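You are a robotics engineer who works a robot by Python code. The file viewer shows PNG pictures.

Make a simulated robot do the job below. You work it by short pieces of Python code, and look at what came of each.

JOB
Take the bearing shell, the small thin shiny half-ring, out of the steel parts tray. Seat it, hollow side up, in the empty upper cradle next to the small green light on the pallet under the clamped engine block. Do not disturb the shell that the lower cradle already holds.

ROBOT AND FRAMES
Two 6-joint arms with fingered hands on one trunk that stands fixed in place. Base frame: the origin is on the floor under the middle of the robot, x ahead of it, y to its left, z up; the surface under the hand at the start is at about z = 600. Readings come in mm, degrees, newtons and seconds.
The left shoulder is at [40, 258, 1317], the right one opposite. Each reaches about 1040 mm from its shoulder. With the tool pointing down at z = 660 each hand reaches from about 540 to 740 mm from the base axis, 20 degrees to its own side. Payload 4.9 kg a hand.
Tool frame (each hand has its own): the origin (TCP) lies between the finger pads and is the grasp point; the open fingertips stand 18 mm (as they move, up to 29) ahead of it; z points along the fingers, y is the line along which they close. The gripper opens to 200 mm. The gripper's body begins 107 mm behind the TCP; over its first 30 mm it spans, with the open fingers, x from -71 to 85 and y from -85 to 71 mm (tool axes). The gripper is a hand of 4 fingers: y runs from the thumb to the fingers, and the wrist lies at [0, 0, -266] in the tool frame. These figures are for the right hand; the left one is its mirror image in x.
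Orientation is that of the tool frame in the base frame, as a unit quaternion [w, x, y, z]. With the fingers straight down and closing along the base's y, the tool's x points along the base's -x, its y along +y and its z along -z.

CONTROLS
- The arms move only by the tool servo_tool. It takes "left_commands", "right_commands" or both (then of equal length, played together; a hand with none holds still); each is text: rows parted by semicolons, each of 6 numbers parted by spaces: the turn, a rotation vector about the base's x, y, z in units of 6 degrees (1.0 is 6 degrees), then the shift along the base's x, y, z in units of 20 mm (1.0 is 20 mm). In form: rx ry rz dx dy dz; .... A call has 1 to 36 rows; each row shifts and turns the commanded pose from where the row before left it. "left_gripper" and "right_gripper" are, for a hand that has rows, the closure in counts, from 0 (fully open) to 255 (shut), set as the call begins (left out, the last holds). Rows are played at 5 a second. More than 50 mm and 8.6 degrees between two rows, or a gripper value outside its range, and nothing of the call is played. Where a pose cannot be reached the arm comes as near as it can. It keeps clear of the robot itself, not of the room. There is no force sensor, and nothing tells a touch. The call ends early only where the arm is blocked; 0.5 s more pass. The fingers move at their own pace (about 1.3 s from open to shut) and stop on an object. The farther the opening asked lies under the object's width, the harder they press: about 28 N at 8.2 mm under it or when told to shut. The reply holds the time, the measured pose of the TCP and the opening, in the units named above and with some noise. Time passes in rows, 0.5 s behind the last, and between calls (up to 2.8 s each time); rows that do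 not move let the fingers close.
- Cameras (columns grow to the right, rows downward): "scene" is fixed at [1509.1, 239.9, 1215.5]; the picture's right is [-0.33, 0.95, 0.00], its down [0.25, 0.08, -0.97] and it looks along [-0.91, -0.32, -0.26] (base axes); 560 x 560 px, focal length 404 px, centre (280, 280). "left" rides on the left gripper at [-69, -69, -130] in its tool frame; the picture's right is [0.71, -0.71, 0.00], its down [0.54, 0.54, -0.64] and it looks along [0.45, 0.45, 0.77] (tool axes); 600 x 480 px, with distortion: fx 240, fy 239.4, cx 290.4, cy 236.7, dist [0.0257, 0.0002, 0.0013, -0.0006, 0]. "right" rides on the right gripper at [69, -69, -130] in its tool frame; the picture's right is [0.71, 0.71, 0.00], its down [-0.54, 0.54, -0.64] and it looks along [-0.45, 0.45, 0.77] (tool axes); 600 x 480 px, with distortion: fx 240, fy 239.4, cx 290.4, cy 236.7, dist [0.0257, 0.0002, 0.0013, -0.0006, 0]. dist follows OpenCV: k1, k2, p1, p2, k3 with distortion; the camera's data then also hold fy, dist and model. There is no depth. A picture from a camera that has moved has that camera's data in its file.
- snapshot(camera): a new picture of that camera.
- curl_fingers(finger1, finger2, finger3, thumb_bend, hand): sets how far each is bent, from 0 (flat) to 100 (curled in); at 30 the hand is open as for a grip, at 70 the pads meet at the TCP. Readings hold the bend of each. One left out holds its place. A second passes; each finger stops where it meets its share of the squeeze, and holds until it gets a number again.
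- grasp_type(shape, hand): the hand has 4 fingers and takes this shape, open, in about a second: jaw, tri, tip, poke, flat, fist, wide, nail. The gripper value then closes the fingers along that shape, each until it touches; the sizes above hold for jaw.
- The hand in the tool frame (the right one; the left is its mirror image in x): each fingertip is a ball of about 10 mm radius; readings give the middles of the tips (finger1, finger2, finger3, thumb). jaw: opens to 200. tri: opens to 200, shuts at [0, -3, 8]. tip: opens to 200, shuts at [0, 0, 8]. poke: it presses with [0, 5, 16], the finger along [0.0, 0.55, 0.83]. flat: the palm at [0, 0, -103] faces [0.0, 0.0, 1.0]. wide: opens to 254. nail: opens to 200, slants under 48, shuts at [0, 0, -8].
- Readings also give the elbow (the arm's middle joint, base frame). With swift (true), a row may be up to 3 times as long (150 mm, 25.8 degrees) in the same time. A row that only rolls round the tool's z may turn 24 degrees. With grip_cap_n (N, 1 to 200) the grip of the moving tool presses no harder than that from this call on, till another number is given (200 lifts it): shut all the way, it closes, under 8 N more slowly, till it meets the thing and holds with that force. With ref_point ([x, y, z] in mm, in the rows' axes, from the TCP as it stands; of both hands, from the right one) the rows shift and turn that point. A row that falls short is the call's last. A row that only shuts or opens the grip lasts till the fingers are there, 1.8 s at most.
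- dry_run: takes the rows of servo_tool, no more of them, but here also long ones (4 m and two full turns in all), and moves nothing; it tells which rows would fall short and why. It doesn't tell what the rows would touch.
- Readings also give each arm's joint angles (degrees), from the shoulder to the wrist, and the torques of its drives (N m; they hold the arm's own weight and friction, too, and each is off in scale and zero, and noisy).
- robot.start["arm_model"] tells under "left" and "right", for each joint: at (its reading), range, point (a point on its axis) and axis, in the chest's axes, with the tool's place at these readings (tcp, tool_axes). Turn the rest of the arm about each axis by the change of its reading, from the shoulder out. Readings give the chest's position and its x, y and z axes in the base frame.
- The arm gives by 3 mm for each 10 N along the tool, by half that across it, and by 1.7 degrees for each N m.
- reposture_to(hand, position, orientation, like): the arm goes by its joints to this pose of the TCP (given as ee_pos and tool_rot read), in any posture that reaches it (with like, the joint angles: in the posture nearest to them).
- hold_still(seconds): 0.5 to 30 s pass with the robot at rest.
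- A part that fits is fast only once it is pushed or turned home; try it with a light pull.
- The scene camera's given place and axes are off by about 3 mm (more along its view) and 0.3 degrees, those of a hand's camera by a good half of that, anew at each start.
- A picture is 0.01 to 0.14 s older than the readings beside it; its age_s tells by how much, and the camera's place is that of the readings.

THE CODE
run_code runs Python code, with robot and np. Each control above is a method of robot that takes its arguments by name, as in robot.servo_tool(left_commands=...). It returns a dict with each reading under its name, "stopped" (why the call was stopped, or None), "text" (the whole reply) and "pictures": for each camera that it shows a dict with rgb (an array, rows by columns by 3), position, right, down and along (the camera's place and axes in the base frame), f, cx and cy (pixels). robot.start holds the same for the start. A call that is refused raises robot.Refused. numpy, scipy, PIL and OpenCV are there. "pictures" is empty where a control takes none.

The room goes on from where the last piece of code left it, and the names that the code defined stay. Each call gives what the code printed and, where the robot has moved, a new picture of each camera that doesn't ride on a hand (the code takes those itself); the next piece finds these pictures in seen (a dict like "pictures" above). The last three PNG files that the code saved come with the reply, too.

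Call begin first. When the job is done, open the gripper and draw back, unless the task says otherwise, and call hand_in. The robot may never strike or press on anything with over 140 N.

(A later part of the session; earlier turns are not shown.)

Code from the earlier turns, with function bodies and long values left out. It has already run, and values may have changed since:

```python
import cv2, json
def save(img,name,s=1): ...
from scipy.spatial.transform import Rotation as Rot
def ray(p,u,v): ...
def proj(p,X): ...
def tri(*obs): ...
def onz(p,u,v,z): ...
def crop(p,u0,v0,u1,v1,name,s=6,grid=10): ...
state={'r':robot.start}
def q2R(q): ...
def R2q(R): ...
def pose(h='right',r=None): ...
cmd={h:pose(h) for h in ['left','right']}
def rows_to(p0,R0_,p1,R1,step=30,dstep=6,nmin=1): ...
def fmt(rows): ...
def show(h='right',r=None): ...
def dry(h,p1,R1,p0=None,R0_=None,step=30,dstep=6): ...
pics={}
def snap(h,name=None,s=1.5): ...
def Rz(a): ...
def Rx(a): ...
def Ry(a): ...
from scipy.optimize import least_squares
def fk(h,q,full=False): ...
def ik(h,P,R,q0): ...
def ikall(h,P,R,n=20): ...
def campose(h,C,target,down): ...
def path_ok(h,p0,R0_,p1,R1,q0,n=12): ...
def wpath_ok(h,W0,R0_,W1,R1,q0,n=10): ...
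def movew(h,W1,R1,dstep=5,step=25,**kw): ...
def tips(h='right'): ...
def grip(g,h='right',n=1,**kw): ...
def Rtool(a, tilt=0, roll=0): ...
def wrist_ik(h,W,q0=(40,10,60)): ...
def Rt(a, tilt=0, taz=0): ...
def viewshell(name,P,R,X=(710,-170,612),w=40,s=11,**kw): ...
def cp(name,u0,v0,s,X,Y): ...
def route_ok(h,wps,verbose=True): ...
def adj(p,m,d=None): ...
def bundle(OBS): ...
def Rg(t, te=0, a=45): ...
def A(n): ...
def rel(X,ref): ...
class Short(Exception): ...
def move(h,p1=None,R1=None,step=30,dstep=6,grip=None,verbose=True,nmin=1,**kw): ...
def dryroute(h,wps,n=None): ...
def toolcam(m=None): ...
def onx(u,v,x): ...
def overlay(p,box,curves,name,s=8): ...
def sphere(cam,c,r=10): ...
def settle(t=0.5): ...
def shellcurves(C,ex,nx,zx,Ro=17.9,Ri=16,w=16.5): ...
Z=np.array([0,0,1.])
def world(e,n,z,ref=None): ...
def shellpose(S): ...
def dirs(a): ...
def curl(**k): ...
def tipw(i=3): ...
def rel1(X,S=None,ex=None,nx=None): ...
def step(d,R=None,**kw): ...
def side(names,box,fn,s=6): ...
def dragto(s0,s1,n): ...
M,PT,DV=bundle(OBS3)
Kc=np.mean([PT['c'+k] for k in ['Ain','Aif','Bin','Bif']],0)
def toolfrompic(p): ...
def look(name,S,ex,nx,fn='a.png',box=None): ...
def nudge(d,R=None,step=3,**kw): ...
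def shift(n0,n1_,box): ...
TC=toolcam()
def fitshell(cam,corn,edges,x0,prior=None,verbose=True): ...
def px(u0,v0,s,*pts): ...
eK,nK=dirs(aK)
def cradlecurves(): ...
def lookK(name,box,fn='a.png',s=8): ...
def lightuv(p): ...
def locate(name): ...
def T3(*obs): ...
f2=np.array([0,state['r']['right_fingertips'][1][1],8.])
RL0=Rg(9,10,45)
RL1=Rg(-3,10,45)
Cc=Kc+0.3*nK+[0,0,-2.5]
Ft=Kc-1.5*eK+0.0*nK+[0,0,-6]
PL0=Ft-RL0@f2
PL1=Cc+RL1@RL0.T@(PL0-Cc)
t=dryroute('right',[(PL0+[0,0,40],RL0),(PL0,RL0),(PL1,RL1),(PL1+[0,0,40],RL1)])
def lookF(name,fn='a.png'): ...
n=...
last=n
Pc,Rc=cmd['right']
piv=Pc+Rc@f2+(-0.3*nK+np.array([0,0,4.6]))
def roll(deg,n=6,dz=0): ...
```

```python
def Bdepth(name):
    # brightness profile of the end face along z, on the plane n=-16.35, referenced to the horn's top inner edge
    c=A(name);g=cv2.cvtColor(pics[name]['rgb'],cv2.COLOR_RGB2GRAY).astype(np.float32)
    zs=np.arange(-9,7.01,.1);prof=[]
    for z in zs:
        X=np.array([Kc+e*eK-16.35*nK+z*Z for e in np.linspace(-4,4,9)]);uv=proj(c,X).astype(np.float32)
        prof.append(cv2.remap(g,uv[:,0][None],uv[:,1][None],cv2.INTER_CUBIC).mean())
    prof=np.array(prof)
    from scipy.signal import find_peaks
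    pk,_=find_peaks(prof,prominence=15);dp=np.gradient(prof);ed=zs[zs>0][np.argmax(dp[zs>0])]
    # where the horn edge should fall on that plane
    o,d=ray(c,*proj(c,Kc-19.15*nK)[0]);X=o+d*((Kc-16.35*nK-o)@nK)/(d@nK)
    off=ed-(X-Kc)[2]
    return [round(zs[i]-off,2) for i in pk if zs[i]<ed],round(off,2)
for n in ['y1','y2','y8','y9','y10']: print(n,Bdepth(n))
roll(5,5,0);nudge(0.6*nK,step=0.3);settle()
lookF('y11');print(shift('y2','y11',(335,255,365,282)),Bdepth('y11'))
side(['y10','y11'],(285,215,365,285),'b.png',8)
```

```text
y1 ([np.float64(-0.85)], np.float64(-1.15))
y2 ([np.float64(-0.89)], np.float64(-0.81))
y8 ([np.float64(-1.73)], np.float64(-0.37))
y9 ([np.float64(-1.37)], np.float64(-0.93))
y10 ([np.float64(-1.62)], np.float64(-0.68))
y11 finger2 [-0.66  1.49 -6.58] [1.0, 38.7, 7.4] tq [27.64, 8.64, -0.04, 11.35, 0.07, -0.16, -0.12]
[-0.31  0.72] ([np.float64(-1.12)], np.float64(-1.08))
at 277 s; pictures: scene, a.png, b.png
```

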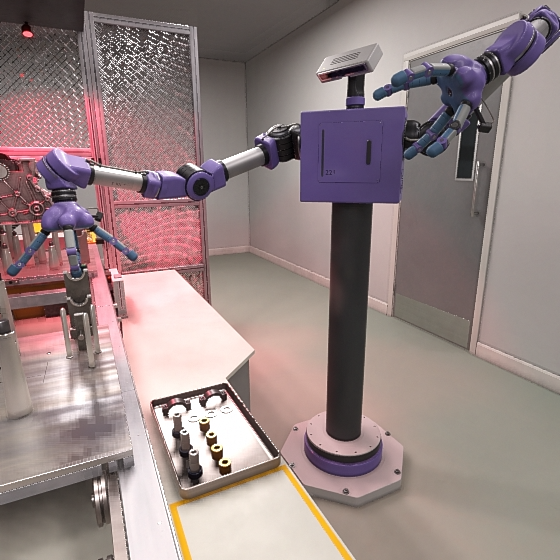

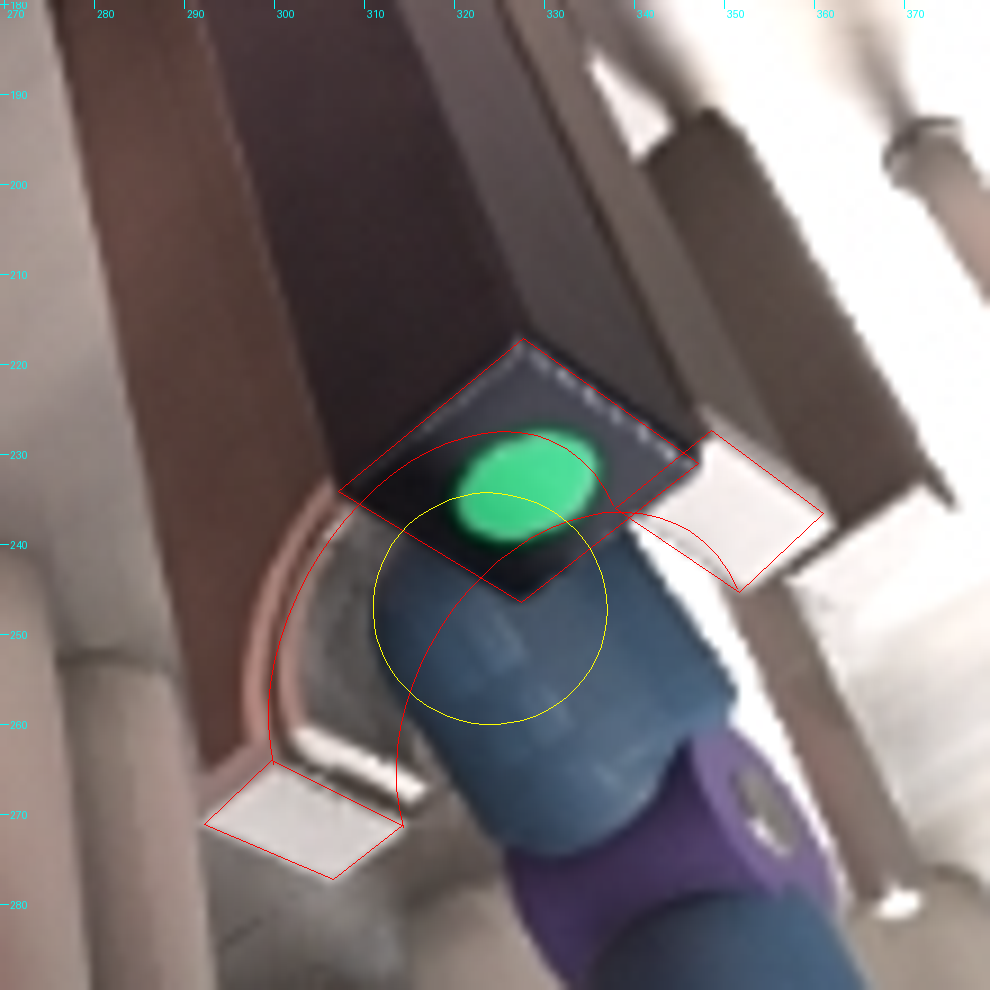

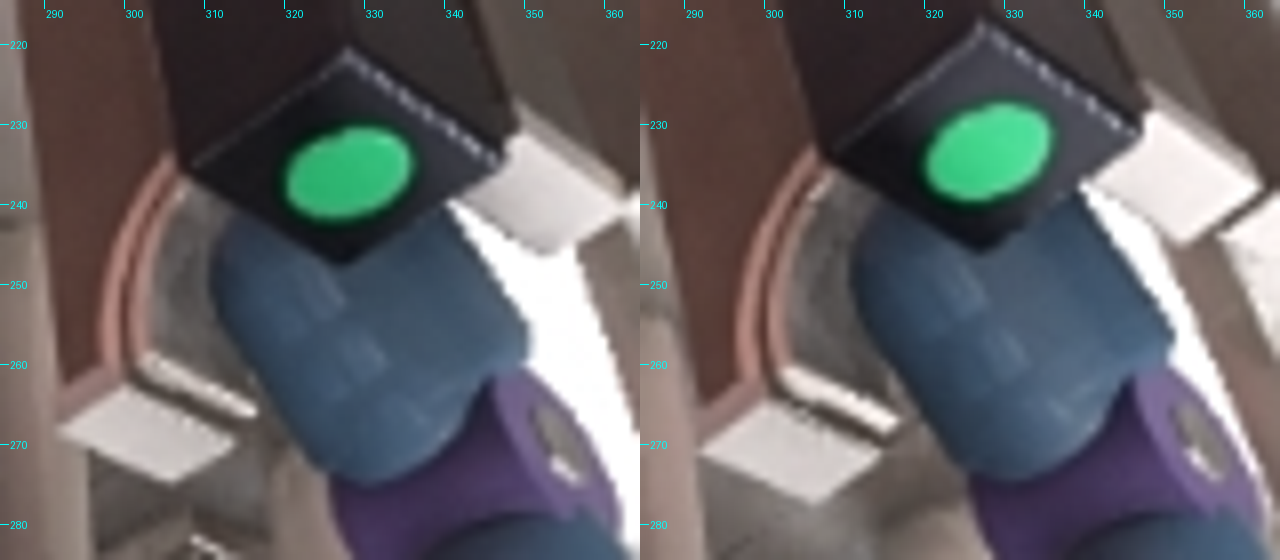

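```python
nudge(-0.8*nK+[0,0,1.5],step=0.6);nudge(-0.4*nK+[0,0,6],step=1.5);nudge([0,0,28],step=5)
lookF('y12');print(Bdepth('y12'))
RQ=Rg(15,1,45);tipm=np.array([0,0,8.])
Q=Kc-11.2*nK+[0,0,-7.9];PQ=Q-RQ@tipm
RQ1=Rot.from_rotvec(eK*12,degrees=True).as_matrix()@RQ;PQ1=Cc+RQ1@RQ.T@(PQ-Cc)
t=dryroute('right',[(PQ+[0,0,45],RQ),(PQ,RQ),(PQ1,RQ1),(PQ1+[0,0,40],RQ1)]);print(t)
route_ok('right',[(PQ+[0,0,45],RQ),(PQ,RQ),(PQ1,RQ1)])
def lookP(name,fn='a.png',box=(250,145,360,255)):
    p=snap('right');pics[name]=p;uv,rad=lightuv(p);Pp,Rp=toolfrompic(p);Pm,Rm=pose('right')
    c=adj(p,M);d0=(Pm-Pp)/2
    def f_(d):
        q=dict(c);q['position']=c['position']+d
        return np.r_[(proj(q,PT['cL'])[0]-uv)/0.25,(d-d0)/0.6]
    d=least_squares(f_,d0).x;DV[name]=np.r_[d,0,0,0];r=state['r']
    x=rel1(Pp+d+Rp@tipm,Kc,eK,nK);print(name,'pinch',x,'gap',r['right_finger_gap'],r['right_fingertips'][3],r['right_fingertips'][1],'tq',r['right_joint torques'])
    overlay(p,box,[(proj(A(name),c_),'red') for c_ in cradlecurves()],fn,9)
    return x
if 'every' in t:
    move('right',PQ+[0,0,45],RQ,step=8,dstep=3,verbose=False,grip=214)
    settle(1)
    move('right',PQ+[0,0,24],RQ,step=4,verbose=False);settle()
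    x=lookP('w1','b.png');print(Bdepth('w1'))
```

```text
y12 finger2 [-1.46 -0.55 28.35] [0.2, 39.3, 8.2] tq [29.23, 8.61, -0.53, 12.52, 0.18, 0.2, -0.02]
([np.float64(-0.69)], np.float64(-1.31))
every row is in reach
[ 732.55 -601.02 1017.86] True [  53.17   28.93    0.     57.43   54.91 -123.36  -20.23] 8
[ 732.55 -601.02  972.86] True [  50.13   28.51    0.     55.9    51.57 -116.64  -23.54] 8
[ 732.75 -601.21  970.84] True [  66.47   27.18    0.     29.09   49.2  -116.2   -29.76] 8
w1 pinch [  3.18 -11.61  13.94] gap 31.6 [-0.5, -25.5, 8.8] [-0.1, 25.4, 8.6] tq [29.98, 9.53, -0.3, 13.08, -0.29, 0.14, -0.02]
([np.float64(-1.98)], np.float64(-0.52))
at 285 s; pictures: scene, a.png, b.png
```

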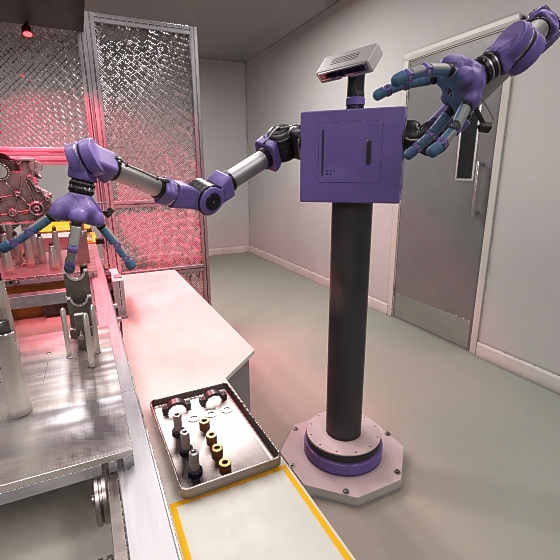

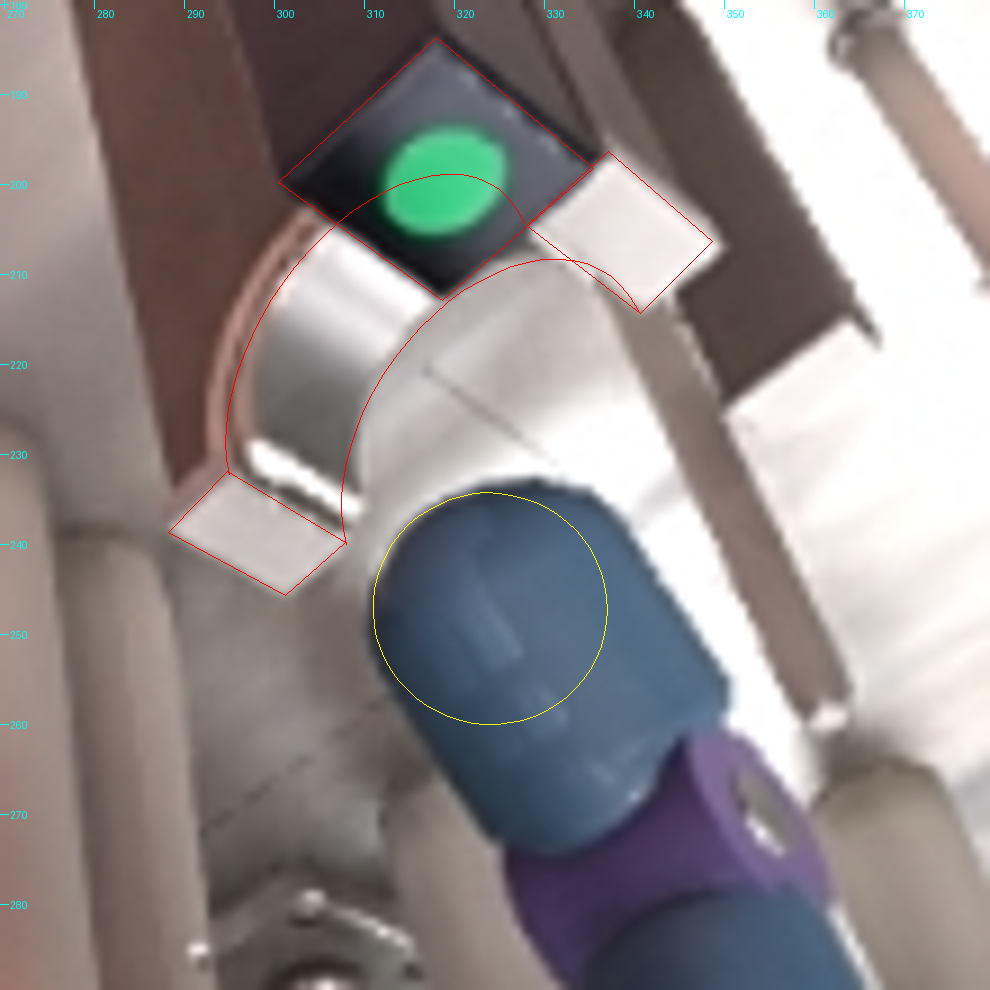

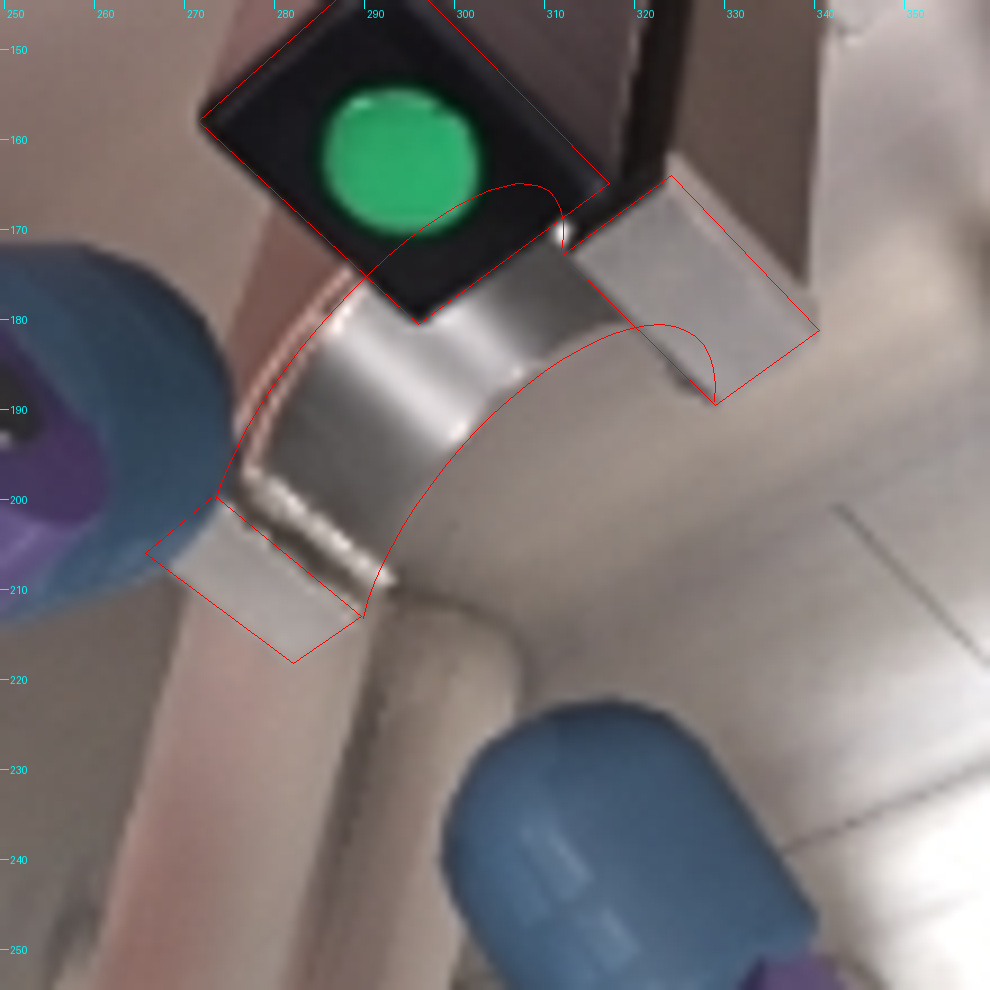

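```python
tgt=np.array([-0.1,-11.2,-7.9])
def tow(v): return v[0]*eK+v[1]*nK+v[2]*Z
d=tgt-x;d[2]=-10;nudge(tow(d),step=3);settle()
x=lookP('w2')
d=(tgt-x)*[.7,.7,1];nudge(tow(d),step=2);settle()
x=lookP('w3','a.png');print(Bdepth('w3'))
```

```text
w2 pinch [ -1.1  -10.24   4.91] gap 31.6 [-0.5, -25.5, 8.8] [-0.1, 25.4, 8.6] tq [30.05, 9.5, -0.23, 12.92, -0.22, 0.14, -0.04]
w3 pinch [-1.66 -9.76 -7.64] gap 31.6 [-0.5, -25.5, 8.8] [-0.1, 25.4, 8.6] tq [29.7, 9.68, -0.09, 12.69, -0.25, 0.14, -0.02]
([np.float64(-2.45)], np.float64(-0.15))
at 289 s; pictures: scene, a.png
```

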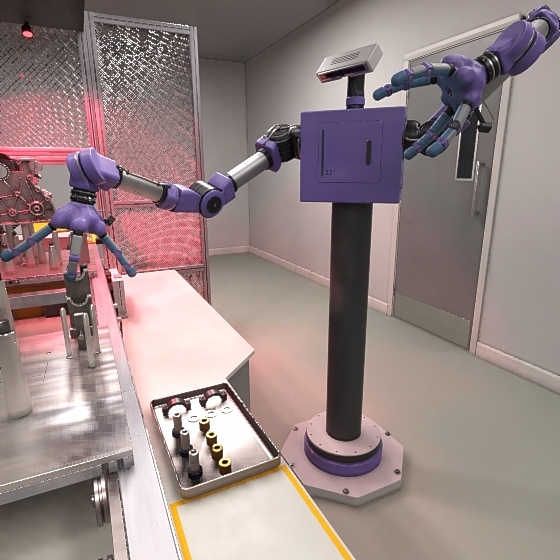

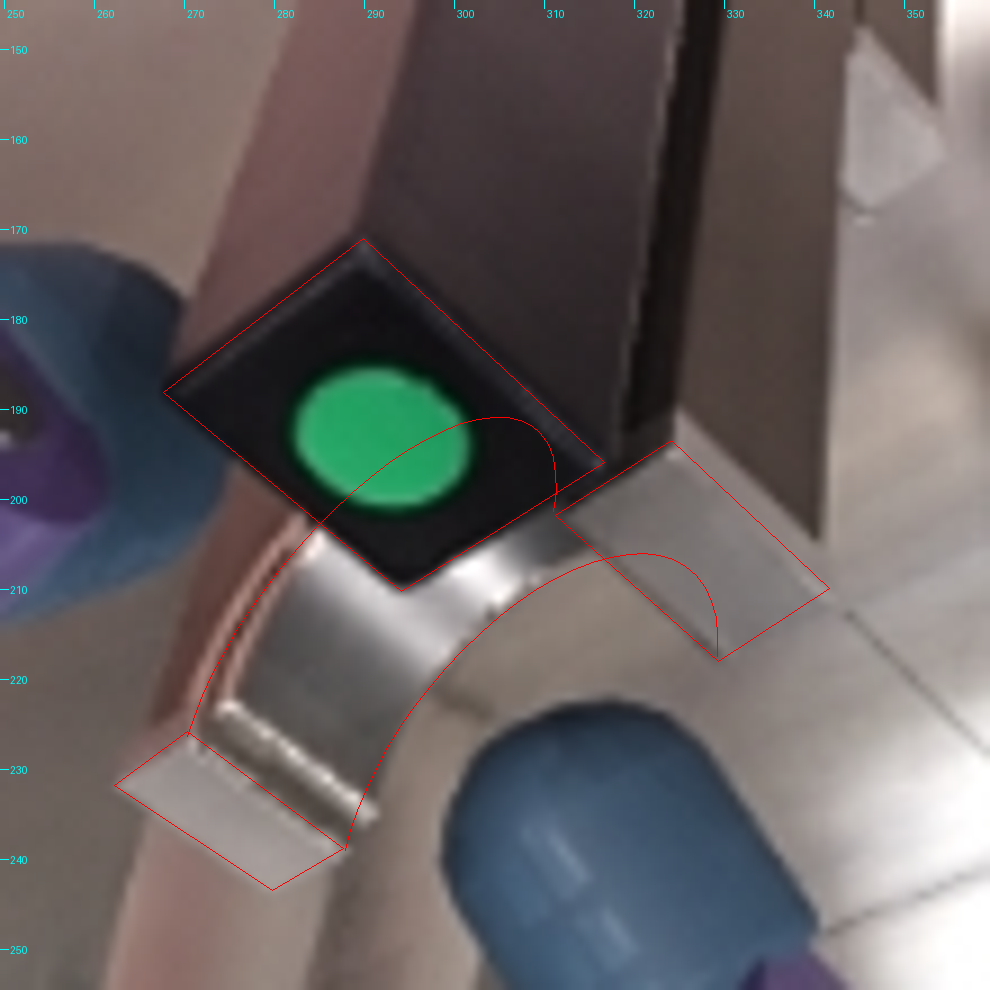

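```python
nudge(tow([0.7,-0.6,0]),step=0.5);settle()
x=lookP('w4');print(Bdepth('w4'))
grip(255,n=3,grip_cap_n=6);settle(1.5)
x=lookP('w5');print(Bdepth('w5'))
side(['w4','w5'],(255,180,335,255),'b.png',8)
```

```text
w4 pinch [  0.37 -11.04  -8.22] gap 31.6 [-0.5, -25.5, 8.8] [-0.1, 25.4, 8.6] tq [29.36, 10.1, -0.02, 12.97, -0.24, 0.14, -0.03]
([np.float64(-2.15)], np.float64(-0.55))
tip gap 10.3 bend [20.0, 71.0, 17.0, 68.0] tips [[125.5, 0.3, 0.1], [1.8, 9.7, 5.9], [-126.9, 0.1, 1.0], [-0.2, -12.1, 6.3]]
w5 pinch [  0.93 -10.08  -7.06] gap 10.2 [-0.2, -12.1, 6.3] [1.8, 9.7, 5.9] tq [29.56, 10.8, -0.14, 12.43, -0.79, 0.34, -0.05]
([np.float64(-0.84)], np.float64(-0.36))
at 293 s; pictures: scene, a.png, b.png
```

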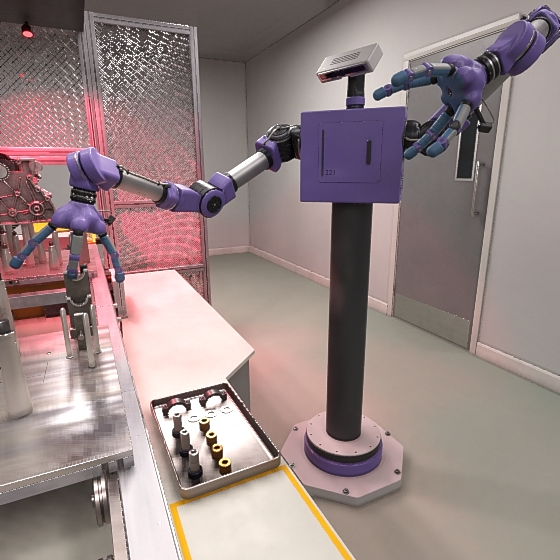

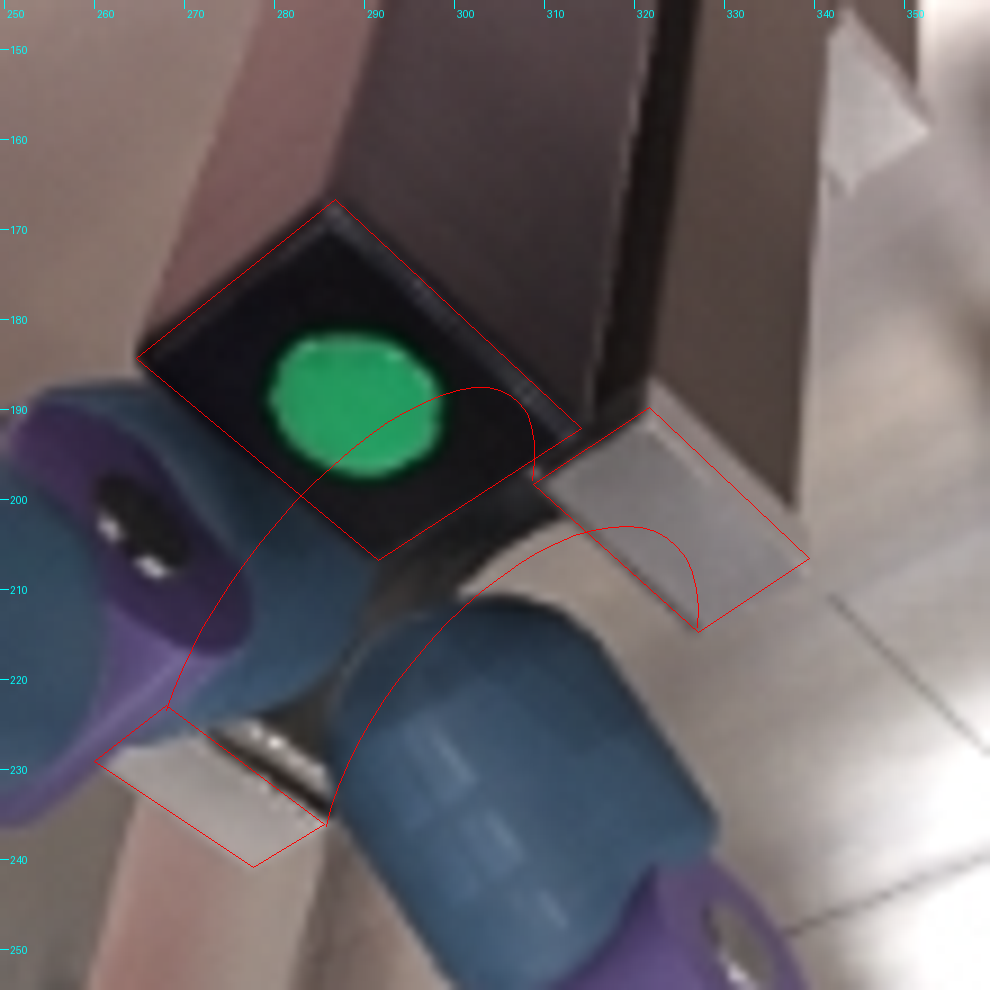

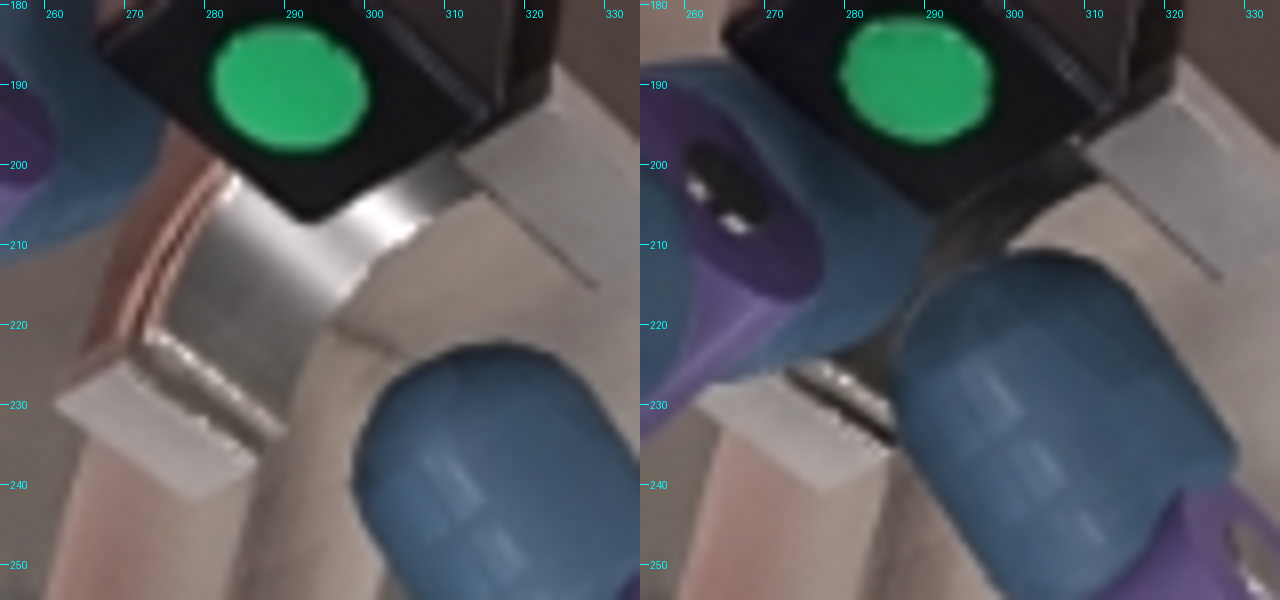

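```python
Pc,Rc=cmd['right'];piv=Pc+Rc@tipm+tow([0,0.3+11.0,-2.5+8.2])
roll(6,6,0);settle()
x=lookP('w6');print(Bdepth('w6'))
side(['w5','w6'],(255,180,335,255),'b.png',8)
```

```text
w6 pinch [ 1.35 -9.72 -7.04] gap 10.3 [-0.2, -12.1, 6.3] [0.7, 8.6, 5.8] tq [28.91, 9.22, -0.11, 12.27, -0.67, 0.62, -0.08]
([np.float64(-0.89)], np.float64(-0.51))
at 295 s; pictures: scene, a.png, b.png
```

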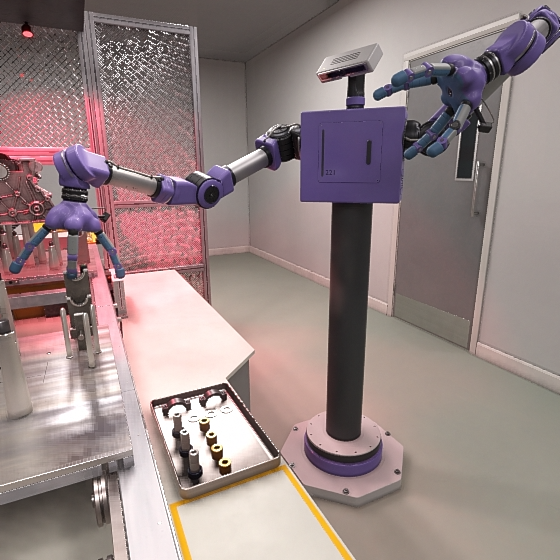

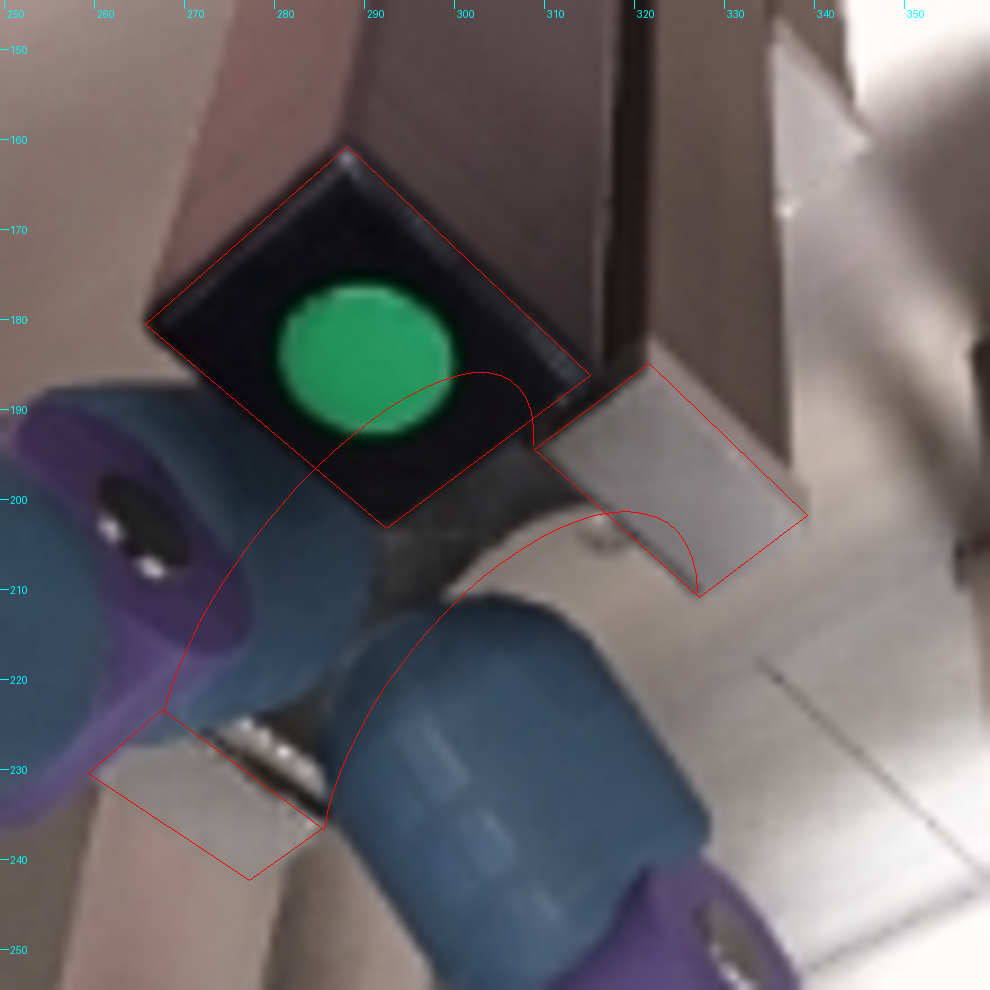

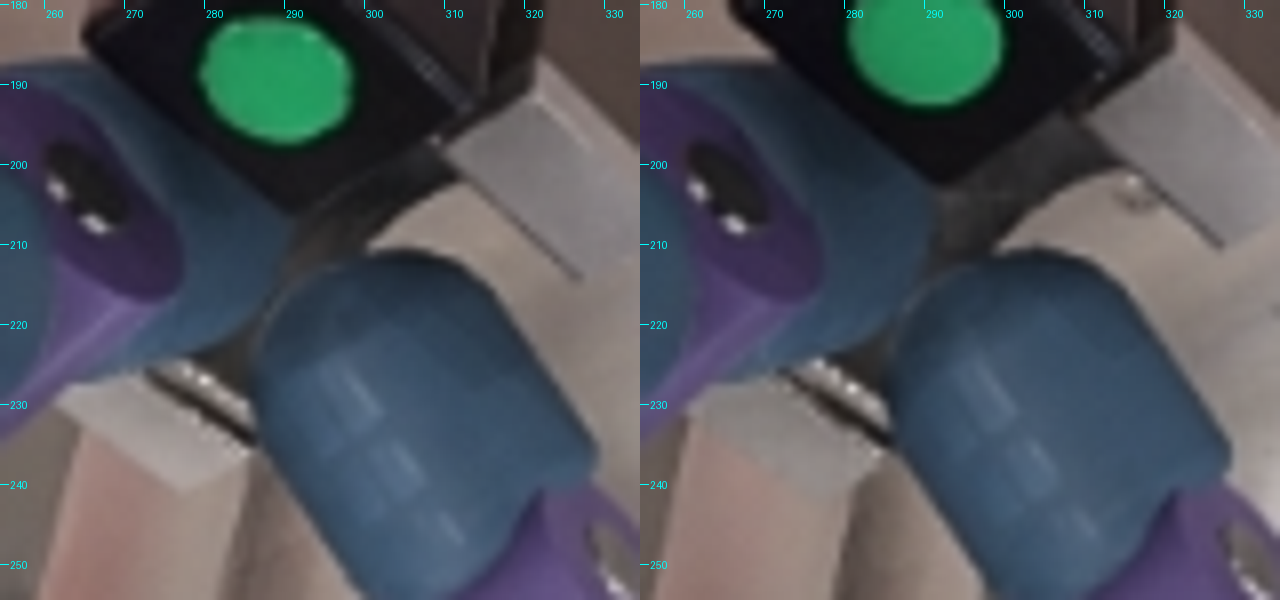

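```python
nudge(tow([0.3,0.6,1.5]),step=0.6)
grip(216,n=4,grip_cap_n=4);settle(1.5)
x=lookP('w7');print(Bdepth('w7'))
side(['w4','w7'],(255,175,335,250),'b.png',8)
```

```text
tip gap 30.6 bend [0.0, 64.0, 0.0, 64.0] tips [[145.6, -0.7, -13.7], [-0.1, 25.9, 7.7], [-146.2, 0.0, -12.5], [0.1, -24.9, 8.0]]
w7 pinch [-0.04 -9.93 -7.53] gap 30.6 [0.1, -24.9, 8.0] [-0.1, 25.9, 7.7] tq [30.92, 8.3, 0.0, 13.31, -0.16, 0.13, -0.03]
([np.float64(-1.8)], np.float64(-0.4))
at 299 s; pictures: scene, a.png, b.png
```

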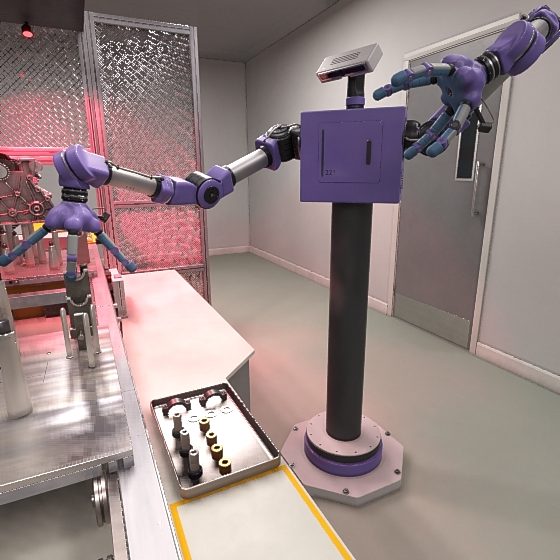

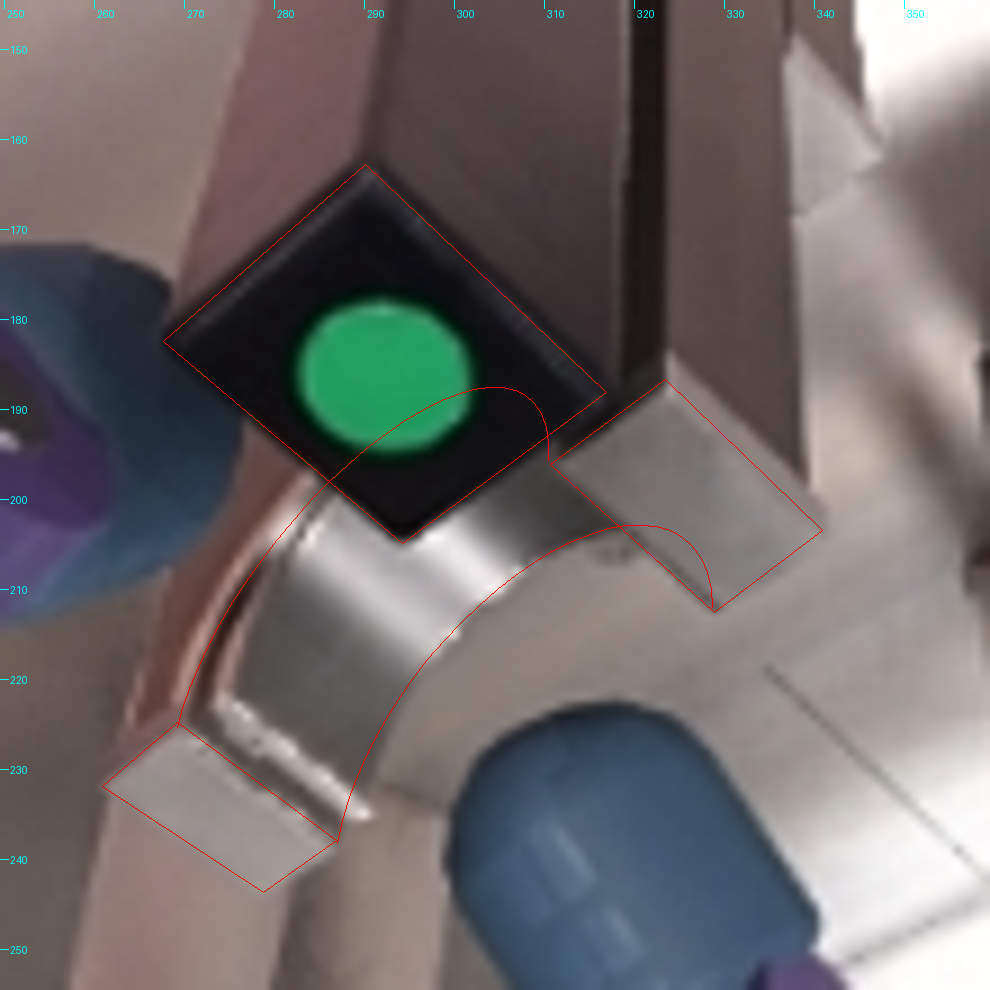

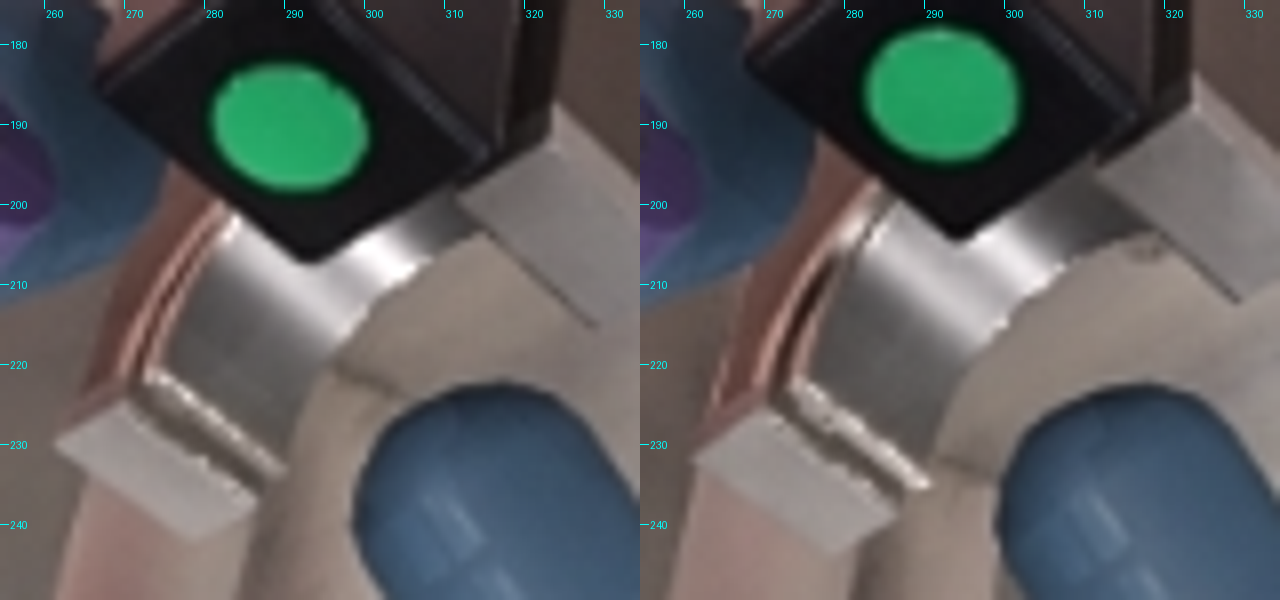

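```python
tgt=np.array([0.2,-14.6,-5.0])
nudge(tow(tgt-np.array([0.1,-10.1,-7.7])),step=1.2);settle()
x=lookP('w8');print(Bdepth('w8'))
grip(255,n=3,grip_cap_n=6);settle(1.5)
x=lookP('w9');print(Bdepth('w9'))
side(['w8','w9'],(255,172,335,247),'b.png',8)
```

```text
w8 pinch [  0.58 -14.2   -5.  ] gap 30.6 [0.1, -24.9, 8.0] [-0.1, 25.9, 7.7] tq [30.75, 8.69, -0.14, 13.34, -0.17, 0.14, 0.0]
([np.float64(-2.27)], np.float64(0.07))
tip gap 9.8 bend [19.0, 68.0, 19.0, 68.0] tips [[126.2, 0.3, 2.5], [1.5, 16.2, 8.5], [-125.7, -0.4, 1.6], [-0.7, -14.4, 8.0]]
w9 pinch [  0.48 -14.51  -4.75] gap 9.8 [-0.7, -14.4, 8.0] [1.5, 16.2, 8.5] tq [32.23, 8.34, -0.19, 13.69, -0.19, 0.51, -0.07]
([np.float64(0.15)], np.float64(-0.65))
at 304 s; pictures: scene, a.png, b.png
```

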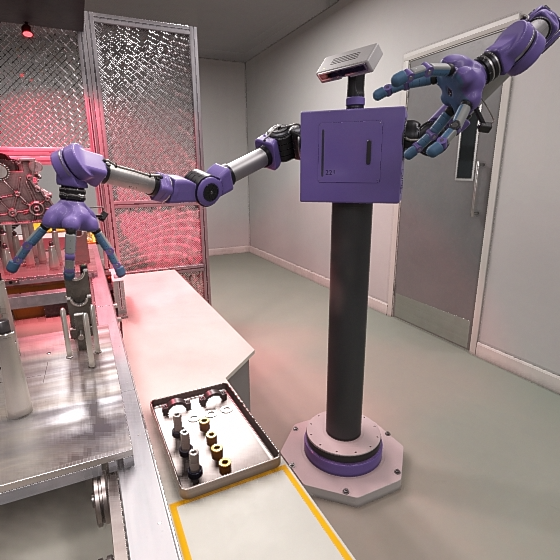

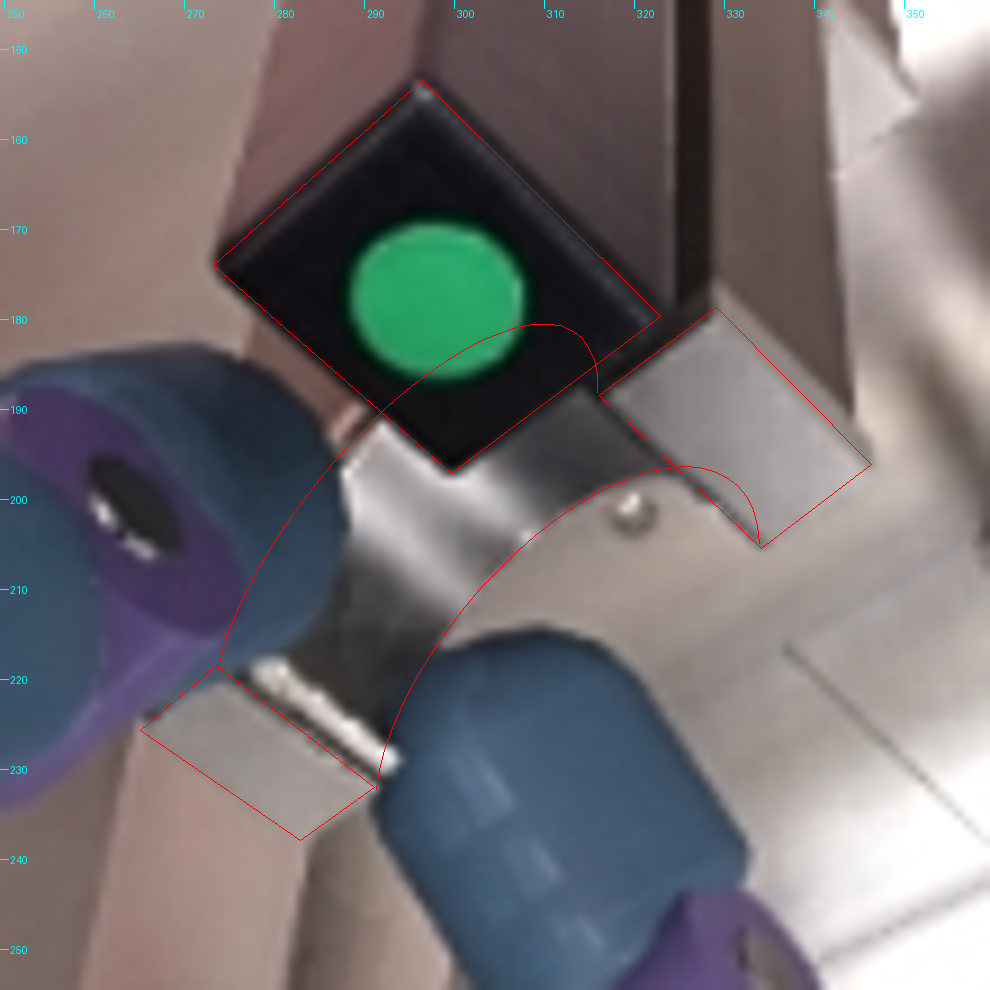

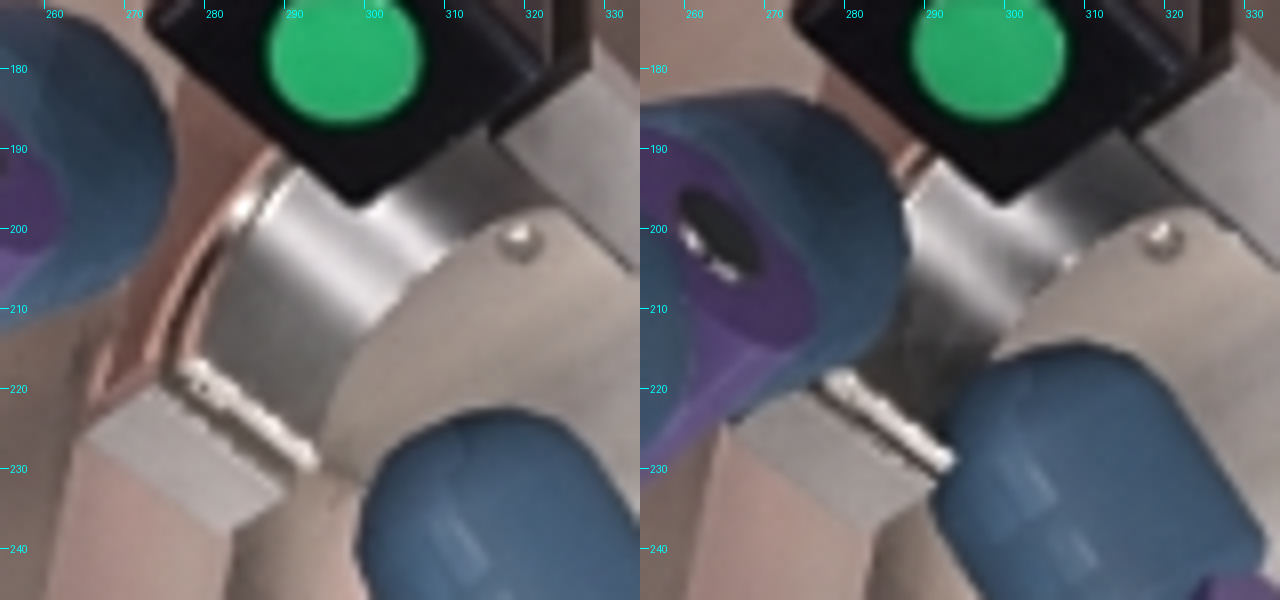

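```python
nudge(tow([0,0.7,0]),step=0.4)
for n in ['w10','w11','w12']:
    R=Rot.from_rotvec(eK*1.8,degrees=True).as_matrix()@cmd['right'][1]
    P=cmd['right'][0]+cmd['right'][1]@tipm+tow([0,0.25,-1.3])-R@tipm
    move('right',P,R,step=0.5,dstep=1,verbose=False);settle()
    x=lookP(n);print('   B end',Bdepth(n))
side(['w10','w11','w12'],(260,180,335,250),'b.png',6)
```

```text
w10 pinch [  0.88 -13.1   -5.74] gap 10.4 [-0.7, -14.4, 8.0] [-0.1, 15.5, 8.1] tq [31.79, 7.87, -0.39, 13.44, -0.27, 0.52, -0.02]
   B end ([np.float64(0.09)], np.float64(-0.49))
w11 pinch [  0.84 -12.77  -7.14] gap 10.4 [-0.7, -14.4, 8.0] [-0.1, 15.5, 8.1] tq [31.62, 7.95, -0.22, 13.47, -0.43, 0.35, -0.02]
   B end ([np.float64(-1.99)], np.float64(-0.21))
w12 pinch [  1.49 -12.86  -8.6 ] gap 10.3 [0.4, -12.9, 8.4] [-0.1, 15.5, 8.1] tq [31.7, 6.96, -0.02, 13.52, -0.34, 0.43, -0.01]
   B end ([np.float64(-2.81)], np.float64(-0.59))
at 309 s; pictures: scene, a.png, b.png
```

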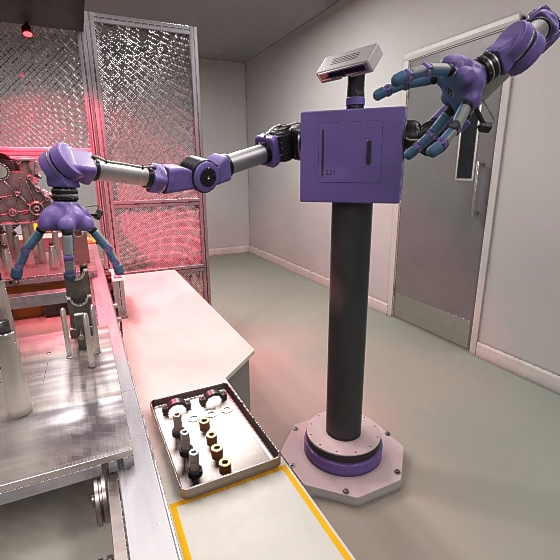

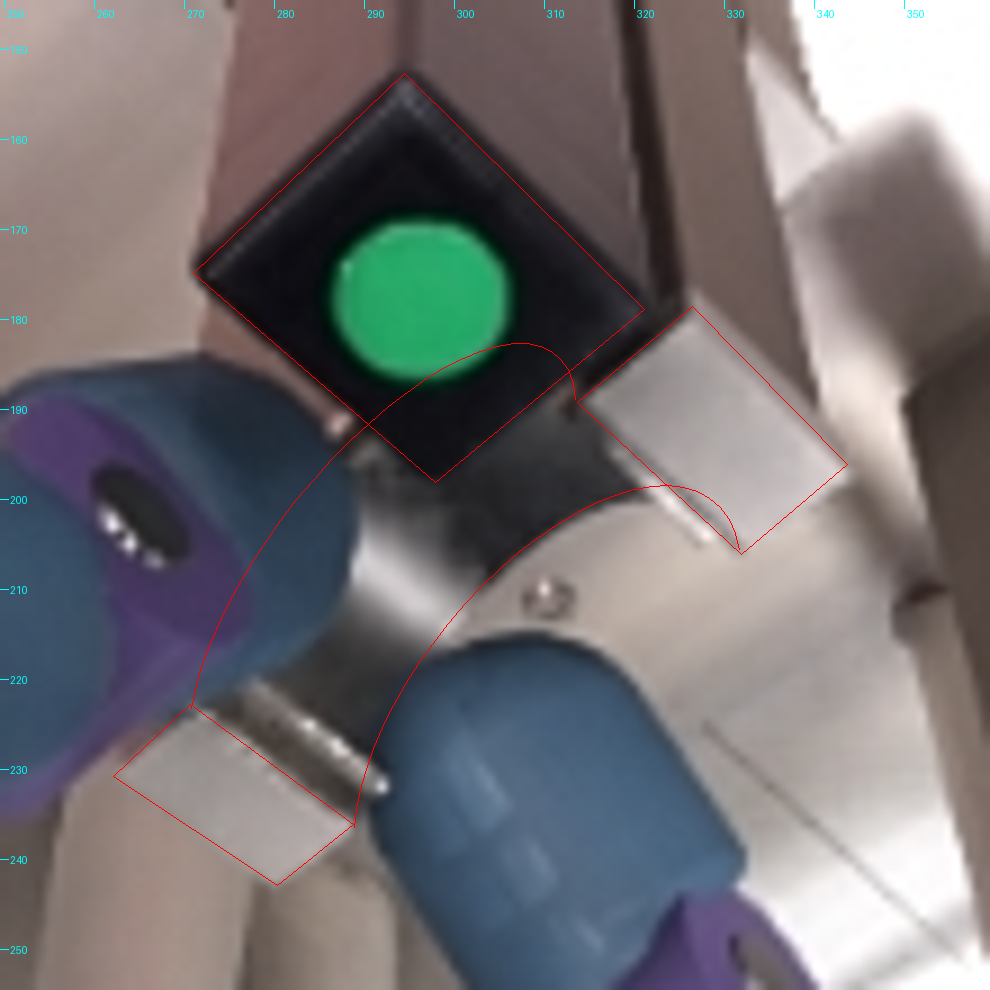

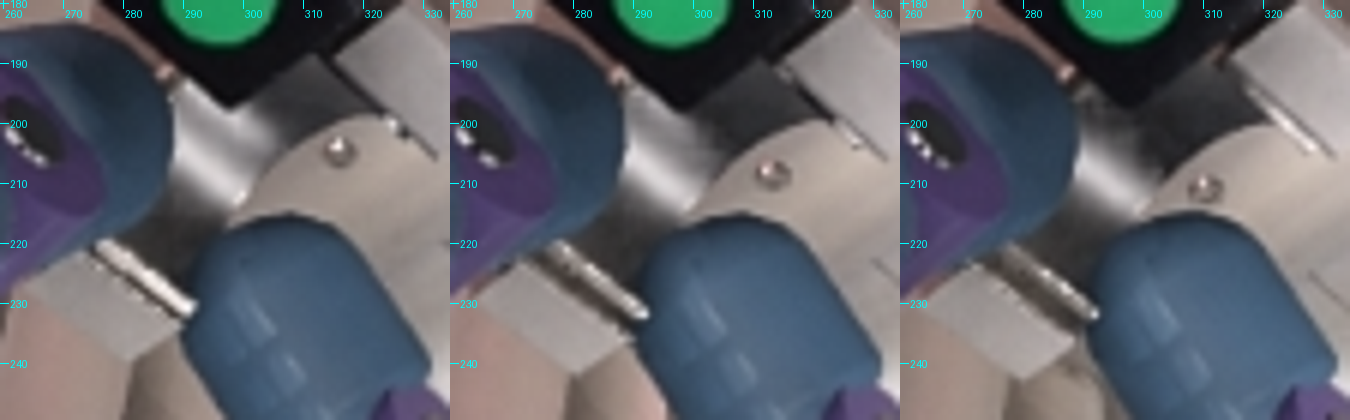

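```python
nudge(tow([-0.9,0.1,-1.4]),step=0.4);settle()
x=lookP('w13','a.png');print('   B end',Bdepth('w13'))
side(['w12','w13'],(260,180,340,250),'b.png',8)
```

```text
w13 pinch [  1.34 -13.6   -9.57] gap 10.4 [0.4, -12.9, 8.4] [1.5, 15.8, 8.1] tq [30.66, 7.54, -0.32, 12.73, -0.54, 0.36, 0.0]
   B end ([np.float64(-2.71)], np.float64(-0.99))
at 311 s; pictures: scene, a.png, b.png
```

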